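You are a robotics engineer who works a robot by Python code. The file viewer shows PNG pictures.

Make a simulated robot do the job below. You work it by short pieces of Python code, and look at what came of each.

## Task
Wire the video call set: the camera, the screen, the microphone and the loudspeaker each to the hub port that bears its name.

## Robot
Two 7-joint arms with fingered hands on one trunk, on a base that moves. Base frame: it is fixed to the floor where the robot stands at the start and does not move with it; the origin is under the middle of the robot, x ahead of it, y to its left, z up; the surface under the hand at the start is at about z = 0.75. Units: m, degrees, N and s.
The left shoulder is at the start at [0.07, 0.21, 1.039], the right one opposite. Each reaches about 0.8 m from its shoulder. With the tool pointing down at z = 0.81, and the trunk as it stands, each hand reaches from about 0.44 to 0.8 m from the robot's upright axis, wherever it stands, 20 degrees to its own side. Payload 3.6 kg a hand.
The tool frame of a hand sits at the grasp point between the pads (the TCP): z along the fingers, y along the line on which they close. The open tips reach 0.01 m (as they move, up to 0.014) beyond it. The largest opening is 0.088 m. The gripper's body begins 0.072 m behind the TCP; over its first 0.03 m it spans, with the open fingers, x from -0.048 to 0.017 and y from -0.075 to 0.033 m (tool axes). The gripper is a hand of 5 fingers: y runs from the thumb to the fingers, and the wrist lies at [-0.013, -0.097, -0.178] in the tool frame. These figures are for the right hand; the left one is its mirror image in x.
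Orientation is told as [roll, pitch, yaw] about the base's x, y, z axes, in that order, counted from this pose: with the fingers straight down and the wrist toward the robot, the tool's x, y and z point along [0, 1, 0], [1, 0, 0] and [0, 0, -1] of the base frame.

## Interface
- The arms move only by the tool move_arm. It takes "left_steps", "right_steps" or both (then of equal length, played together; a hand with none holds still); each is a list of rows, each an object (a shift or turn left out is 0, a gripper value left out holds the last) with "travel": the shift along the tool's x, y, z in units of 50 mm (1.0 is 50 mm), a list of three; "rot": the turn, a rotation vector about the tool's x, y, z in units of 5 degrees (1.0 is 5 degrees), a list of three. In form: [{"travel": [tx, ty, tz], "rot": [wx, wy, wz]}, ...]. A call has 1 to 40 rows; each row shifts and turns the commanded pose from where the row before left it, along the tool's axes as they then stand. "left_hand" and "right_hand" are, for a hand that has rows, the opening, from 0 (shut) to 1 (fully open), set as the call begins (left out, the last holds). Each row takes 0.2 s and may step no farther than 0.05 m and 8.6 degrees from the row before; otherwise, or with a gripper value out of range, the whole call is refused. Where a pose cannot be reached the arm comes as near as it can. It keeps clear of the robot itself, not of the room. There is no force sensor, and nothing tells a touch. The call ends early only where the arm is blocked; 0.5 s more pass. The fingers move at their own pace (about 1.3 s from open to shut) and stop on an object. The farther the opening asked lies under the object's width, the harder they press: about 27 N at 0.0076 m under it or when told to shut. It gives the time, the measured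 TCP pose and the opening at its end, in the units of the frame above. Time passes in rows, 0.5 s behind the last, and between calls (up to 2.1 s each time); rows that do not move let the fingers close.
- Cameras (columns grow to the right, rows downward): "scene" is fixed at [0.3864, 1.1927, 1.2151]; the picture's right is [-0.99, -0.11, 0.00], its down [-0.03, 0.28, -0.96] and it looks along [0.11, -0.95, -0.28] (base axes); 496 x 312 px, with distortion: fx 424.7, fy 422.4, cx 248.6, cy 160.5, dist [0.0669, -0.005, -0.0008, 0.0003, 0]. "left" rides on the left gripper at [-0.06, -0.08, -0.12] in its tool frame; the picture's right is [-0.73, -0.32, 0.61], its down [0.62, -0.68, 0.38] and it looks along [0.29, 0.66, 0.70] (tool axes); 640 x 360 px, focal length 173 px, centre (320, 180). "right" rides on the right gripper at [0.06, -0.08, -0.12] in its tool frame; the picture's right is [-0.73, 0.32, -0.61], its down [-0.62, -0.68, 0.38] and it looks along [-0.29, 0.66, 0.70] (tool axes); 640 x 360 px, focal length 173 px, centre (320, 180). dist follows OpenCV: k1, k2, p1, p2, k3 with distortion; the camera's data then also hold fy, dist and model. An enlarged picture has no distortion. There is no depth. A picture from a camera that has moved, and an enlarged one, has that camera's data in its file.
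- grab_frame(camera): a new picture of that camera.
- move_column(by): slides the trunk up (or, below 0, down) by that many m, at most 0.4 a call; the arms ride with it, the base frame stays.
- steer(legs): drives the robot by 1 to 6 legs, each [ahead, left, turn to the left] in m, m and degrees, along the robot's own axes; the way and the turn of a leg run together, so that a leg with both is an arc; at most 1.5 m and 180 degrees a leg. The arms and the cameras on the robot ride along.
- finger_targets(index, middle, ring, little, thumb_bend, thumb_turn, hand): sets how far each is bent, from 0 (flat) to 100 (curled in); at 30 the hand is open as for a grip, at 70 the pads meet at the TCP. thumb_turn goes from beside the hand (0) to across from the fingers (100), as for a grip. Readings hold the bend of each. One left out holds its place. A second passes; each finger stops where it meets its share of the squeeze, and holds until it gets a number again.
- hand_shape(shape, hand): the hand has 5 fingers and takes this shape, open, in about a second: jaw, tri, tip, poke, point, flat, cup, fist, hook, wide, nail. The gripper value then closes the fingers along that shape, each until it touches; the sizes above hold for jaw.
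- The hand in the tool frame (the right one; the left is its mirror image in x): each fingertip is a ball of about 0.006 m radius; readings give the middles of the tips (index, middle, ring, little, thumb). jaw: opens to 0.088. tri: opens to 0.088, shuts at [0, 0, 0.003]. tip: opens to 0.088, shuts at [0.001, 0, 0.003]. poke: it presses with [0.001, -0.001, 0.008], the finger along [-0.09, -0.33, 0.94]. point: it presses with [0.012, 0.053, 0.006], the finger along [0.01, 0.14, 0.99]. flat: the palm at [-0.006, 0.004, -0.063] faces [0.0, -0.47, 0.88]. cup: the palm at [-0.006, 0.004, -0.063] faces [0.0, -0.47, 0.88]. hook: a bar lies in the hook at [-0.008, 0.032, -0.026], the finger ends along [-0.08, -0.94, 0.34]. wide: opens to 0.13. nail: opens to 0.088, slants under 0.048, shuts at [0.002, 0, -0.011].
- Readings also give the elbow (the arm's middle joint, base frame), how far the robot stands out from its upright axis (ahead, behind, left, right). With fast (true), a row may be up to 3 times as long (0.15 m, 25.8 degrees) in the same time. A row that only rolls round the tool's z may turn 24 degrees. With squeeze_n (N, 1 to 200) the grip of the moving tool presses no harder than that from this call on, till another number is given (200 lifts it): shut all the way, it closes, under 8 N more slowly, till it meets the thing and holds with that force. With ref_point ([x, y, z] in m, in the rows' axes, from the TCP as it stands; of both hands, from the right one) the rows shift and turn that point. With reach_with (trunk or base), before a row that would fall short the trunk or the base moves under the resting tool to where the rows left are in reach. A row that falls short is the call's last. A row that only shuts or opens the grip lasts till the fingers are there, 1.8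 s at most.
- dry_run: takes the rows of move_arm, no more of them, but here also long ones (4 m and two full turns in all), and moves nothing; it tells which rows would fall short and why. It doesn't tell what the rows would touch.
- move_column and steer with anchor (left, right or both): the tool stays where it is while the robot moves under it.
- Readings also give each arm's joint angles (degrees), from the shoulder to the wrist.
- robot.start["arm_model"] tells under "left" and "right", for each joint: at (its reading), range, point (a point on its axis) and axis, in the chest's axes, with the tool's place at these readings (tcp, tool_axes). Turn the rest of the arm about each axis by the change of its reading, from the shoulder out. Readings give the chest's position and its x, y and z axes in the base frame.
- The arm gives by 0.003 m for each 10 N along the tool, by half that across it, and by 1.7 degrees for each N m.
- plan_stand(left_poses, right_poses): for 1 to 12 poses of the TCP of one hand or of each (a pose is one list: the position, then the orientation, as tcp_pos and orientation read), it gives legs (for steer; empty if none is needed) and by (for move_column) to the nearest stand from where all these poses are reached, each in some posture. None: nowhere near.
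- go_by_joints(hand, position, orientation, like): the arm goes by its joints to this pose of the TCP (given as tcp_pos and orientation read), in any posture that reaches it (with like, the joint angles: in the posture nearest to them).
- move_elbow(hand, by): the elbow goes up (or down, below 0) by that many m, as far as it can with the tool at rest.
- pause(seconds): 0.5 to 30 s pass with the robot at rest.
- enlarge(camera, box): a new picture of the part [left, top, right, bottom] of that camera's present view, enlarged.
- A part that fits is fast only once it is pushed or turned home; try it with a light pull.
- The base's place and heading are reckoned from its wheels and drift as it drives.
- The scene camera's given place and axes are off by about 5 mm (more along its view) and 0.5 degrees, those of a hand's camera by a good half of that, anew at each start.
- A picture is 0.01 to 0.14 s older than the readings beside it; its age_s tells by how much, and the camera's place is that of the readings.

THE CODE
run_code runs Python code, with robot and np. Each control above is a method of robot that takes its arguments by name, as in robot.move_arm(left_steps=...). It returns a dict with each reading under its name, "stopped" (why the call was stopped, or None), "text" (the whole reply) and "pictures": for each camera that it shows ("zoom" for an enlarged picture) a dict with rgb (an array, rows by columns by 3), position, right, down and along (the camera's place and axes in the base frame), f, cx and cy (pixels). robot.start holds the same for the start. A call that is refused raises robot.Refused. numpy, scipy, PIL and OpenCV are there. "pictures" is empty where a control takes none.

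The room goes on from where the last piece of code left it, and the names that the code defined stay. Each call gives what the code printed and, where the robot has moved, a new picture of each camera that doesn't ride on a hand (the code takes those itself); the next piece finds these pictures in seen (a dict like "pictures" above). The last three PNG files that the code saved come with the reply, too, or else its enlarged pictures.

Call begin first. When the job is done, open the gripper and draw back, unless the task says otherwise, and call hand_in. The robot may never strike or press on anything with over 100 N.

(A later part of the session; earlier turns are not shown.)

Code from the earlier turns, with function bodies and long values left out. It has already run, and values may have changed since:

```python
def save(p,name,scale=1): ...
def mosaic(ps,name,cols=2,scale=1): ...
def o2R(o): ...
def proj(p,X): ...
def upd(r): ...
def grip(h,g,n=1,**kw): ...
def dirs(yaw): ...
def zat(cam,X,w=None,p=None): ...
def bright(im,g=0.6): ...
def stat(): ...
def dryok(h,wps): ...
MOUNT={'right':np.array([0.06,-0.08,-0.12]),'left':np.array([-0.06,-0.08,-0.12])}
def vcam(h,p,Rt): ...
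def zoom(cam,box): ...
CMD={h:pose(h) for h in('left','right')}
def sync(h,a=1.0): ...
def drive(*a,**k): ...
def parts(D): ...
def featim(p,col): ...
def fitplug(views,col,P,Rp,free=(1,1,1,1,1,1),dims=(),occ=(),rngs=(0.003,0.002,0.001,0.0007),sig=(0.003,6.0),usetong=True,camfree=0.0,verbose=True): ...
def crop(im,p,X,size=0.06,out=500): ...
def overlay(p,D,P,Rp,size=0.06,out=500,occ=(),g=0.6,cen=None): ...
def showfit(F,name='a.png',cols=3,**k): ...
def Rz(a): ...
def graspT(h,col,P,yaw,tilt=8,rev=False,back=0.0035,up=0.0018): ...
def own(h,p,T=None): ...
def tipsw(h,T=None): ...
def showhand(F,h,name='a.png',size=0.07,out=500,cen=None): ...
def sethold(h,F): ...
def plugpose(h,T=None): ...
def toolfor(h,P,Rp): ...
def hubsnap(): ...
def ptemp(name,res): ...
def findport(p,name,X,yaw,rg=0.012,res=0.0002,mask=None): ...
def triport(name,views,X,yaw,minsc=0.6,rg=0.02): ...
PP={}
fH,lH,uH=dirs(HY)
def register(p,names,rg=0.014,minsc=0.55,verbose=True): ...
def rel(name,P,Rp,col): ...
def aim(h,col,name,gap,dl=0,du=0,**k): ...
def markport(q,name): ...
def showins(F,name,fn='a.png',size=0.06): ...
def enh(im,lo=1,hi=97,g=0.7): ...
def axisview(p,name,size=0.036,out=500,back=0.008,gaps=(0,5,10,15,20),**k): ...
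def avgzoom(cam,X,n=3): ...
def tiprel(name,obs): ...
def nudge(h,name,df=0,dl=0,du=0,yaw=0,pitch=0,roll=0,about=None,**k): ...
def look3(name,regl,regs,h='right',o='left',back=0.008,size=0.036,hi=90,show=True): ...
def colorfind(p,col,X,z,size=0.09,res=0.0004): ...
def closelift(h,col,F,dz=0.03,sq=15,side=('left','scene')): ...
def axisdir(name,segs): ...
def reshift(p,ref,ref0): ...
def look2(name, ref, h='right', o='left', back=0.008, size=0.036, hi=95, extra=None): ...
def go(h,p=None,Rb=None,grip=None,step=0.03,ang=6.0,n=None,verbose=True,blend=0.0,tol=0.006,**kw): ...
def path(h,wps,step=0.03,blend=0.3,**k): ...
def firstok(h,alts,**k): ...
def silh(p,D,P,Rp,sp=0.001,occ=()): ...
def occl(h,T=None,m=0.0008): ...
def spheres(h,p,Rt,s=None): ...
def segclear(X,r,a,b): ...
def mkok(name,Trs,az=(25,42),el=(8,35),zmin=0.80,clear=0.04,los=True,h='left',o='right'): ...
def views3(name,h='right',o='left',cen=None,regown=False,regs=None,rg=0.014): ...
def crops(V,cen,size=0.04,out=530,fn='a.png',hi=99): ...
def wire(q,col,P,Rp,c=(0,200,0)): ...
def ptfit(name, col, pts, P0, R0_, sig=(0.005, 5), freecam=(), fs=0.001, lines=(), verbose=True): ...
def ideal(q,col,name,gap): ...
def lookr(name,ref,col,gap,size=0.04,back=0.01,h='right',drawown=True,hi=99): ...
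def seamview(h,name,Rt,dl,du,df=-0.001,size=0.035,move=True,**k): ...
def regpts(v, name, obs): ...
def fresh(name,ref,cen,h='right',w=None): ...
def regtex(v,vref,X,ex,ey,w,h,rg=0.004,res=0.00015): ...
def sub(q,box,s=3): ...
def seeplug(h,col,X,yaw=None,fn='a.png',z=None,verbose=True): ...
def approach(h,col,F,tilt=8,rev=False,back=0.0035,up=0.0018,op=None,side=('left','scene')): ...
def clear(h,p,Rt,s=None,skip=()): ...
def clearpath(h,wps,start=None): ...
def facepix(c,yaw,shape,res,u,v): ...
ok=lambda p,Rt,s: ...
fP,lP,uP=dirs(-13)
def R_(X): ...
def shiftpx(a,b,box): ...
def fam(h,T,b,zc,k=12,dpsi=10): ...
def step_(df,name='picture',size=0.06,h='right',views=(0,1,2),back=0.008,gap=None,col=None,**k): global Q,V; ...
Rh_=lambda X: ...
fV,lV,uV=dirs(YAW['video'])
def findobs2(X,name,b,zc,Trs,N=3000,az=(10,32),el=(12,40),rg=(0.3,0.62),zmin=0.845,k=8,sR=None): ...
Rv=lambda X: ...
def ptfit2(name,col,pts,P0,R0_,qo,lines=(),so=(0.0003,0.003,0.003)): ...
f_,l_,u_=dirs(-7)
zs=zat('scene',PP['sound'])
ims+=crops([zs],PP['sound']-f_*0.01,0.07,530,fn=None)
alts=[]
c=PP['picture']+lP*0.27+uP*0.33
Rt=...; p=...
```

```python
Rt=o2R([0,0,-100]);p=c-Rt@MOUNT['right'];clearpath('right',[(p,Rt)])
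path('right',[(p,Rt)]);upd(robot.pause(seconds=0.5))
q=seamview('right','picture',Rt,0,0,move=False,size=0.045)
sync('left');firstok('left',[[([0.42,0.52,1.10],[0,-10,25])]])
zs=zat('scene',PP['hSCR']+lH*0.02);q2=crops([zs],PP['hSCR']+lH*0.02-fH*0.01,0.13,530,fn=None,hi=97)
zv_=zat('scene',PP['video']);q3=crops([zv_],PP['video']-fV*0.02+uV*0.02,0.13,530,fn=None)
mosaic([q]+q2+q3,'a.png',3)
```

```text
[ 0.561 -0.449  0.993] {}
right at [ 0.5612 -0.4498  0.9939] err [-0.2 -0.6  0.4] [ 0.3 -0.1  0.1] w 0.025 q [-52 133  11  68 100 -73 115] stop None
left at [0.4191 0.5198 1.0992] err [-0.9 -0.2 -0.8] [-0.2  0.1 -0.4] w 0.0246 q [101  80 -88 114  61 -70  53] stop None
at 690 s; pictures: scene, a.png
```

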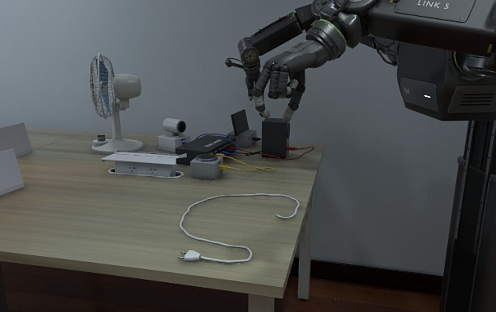

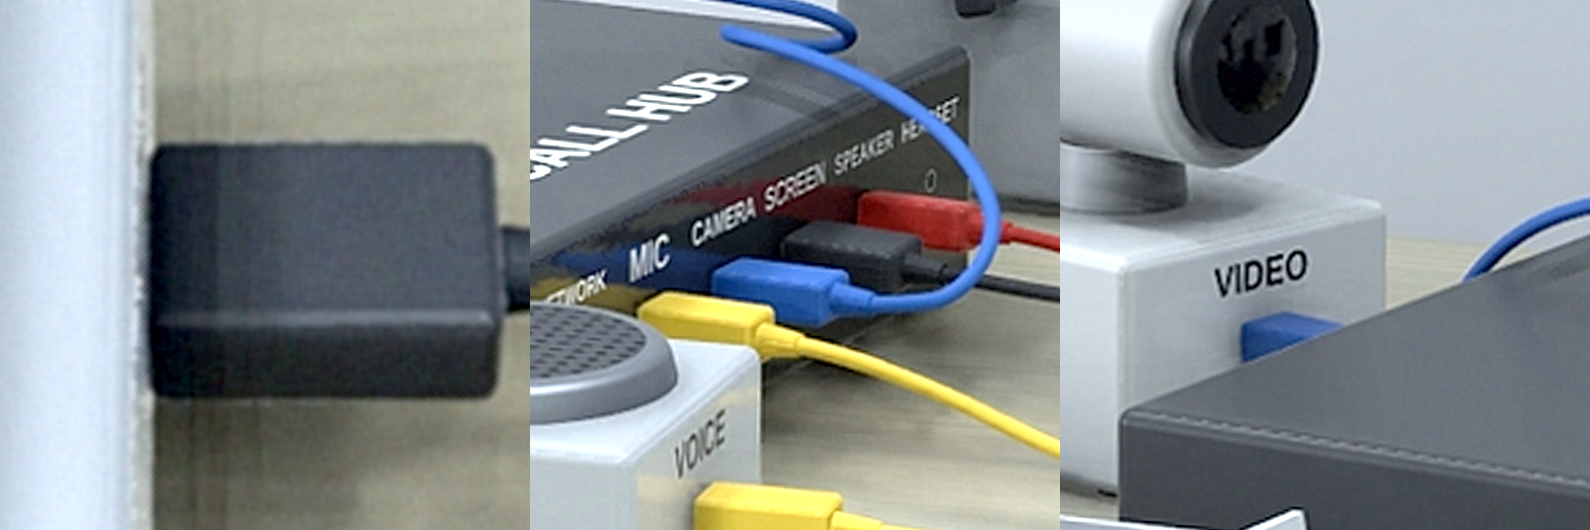

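```python
sync('right')
firstok('right',[[([0.50,-0.33,1.06],[0,0,-60]),([0.46,-0.20,1.08],[0,-10,-25])],[([0.50,-0.33,1.06],[0,0,-60])]])
grip('right',1.0,squeeze_n=200);grip('left',1.0)
drive(-0.15,0.06,10)
upd(robot.pause(seconds=3));stat()
z=zoom('scene',[150,90,330,203]);save(dict(rgb=bright(z['rgb'])),'c.png',2)
```

```text
right at [ 0.4972 -0.33    1.0574] err [-2.8  0.  -2.6] [-0.2  0.3 -0. ] w 0.025 q [-16 131   0 113  82 -67 109] stop None
right at [ 0.4584 -0.2002  1.0783] err [-1.6 -0.2 -1.7] [-0.3 -0.3  0.2] w 0.025 q [-10 132   8 138  62 -64 111] stop None
base [-0.1571, 0.0585, 10.2] stop None
left [0.2971, 0.5349, 1.0985] [-0.1, -9.8, 24.9] q [101.1, 79.7, -88.4, 114.2, 60.8, -70.0, 52.7] elb [-0.0969, 0.5852, 1.2002] w 0.0859
right [0.3387, -0.1844, 1.0802] [-0.1, -10.3, -24.7] q [-10.3, 131.4, 8.1, 138.5, 62.0, -63.8, 111.0] elb [0.0597, -0.3439, 1.3799] w 0.0815
base [-0.1571, 0.0585, 10.2] chest [-0.1511, 0.0621, 1.1839] t 706.9
at 708 s; pictures: scene, c.png
```

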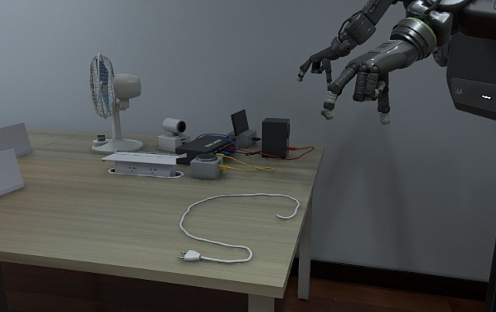

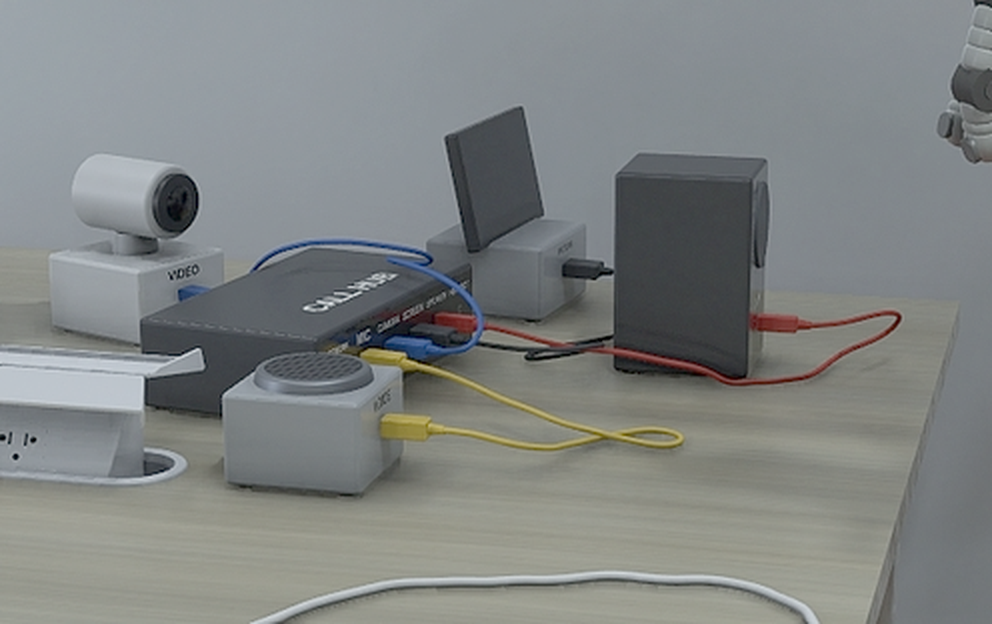

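Request:
hand_in()

```text
Handed in.
```

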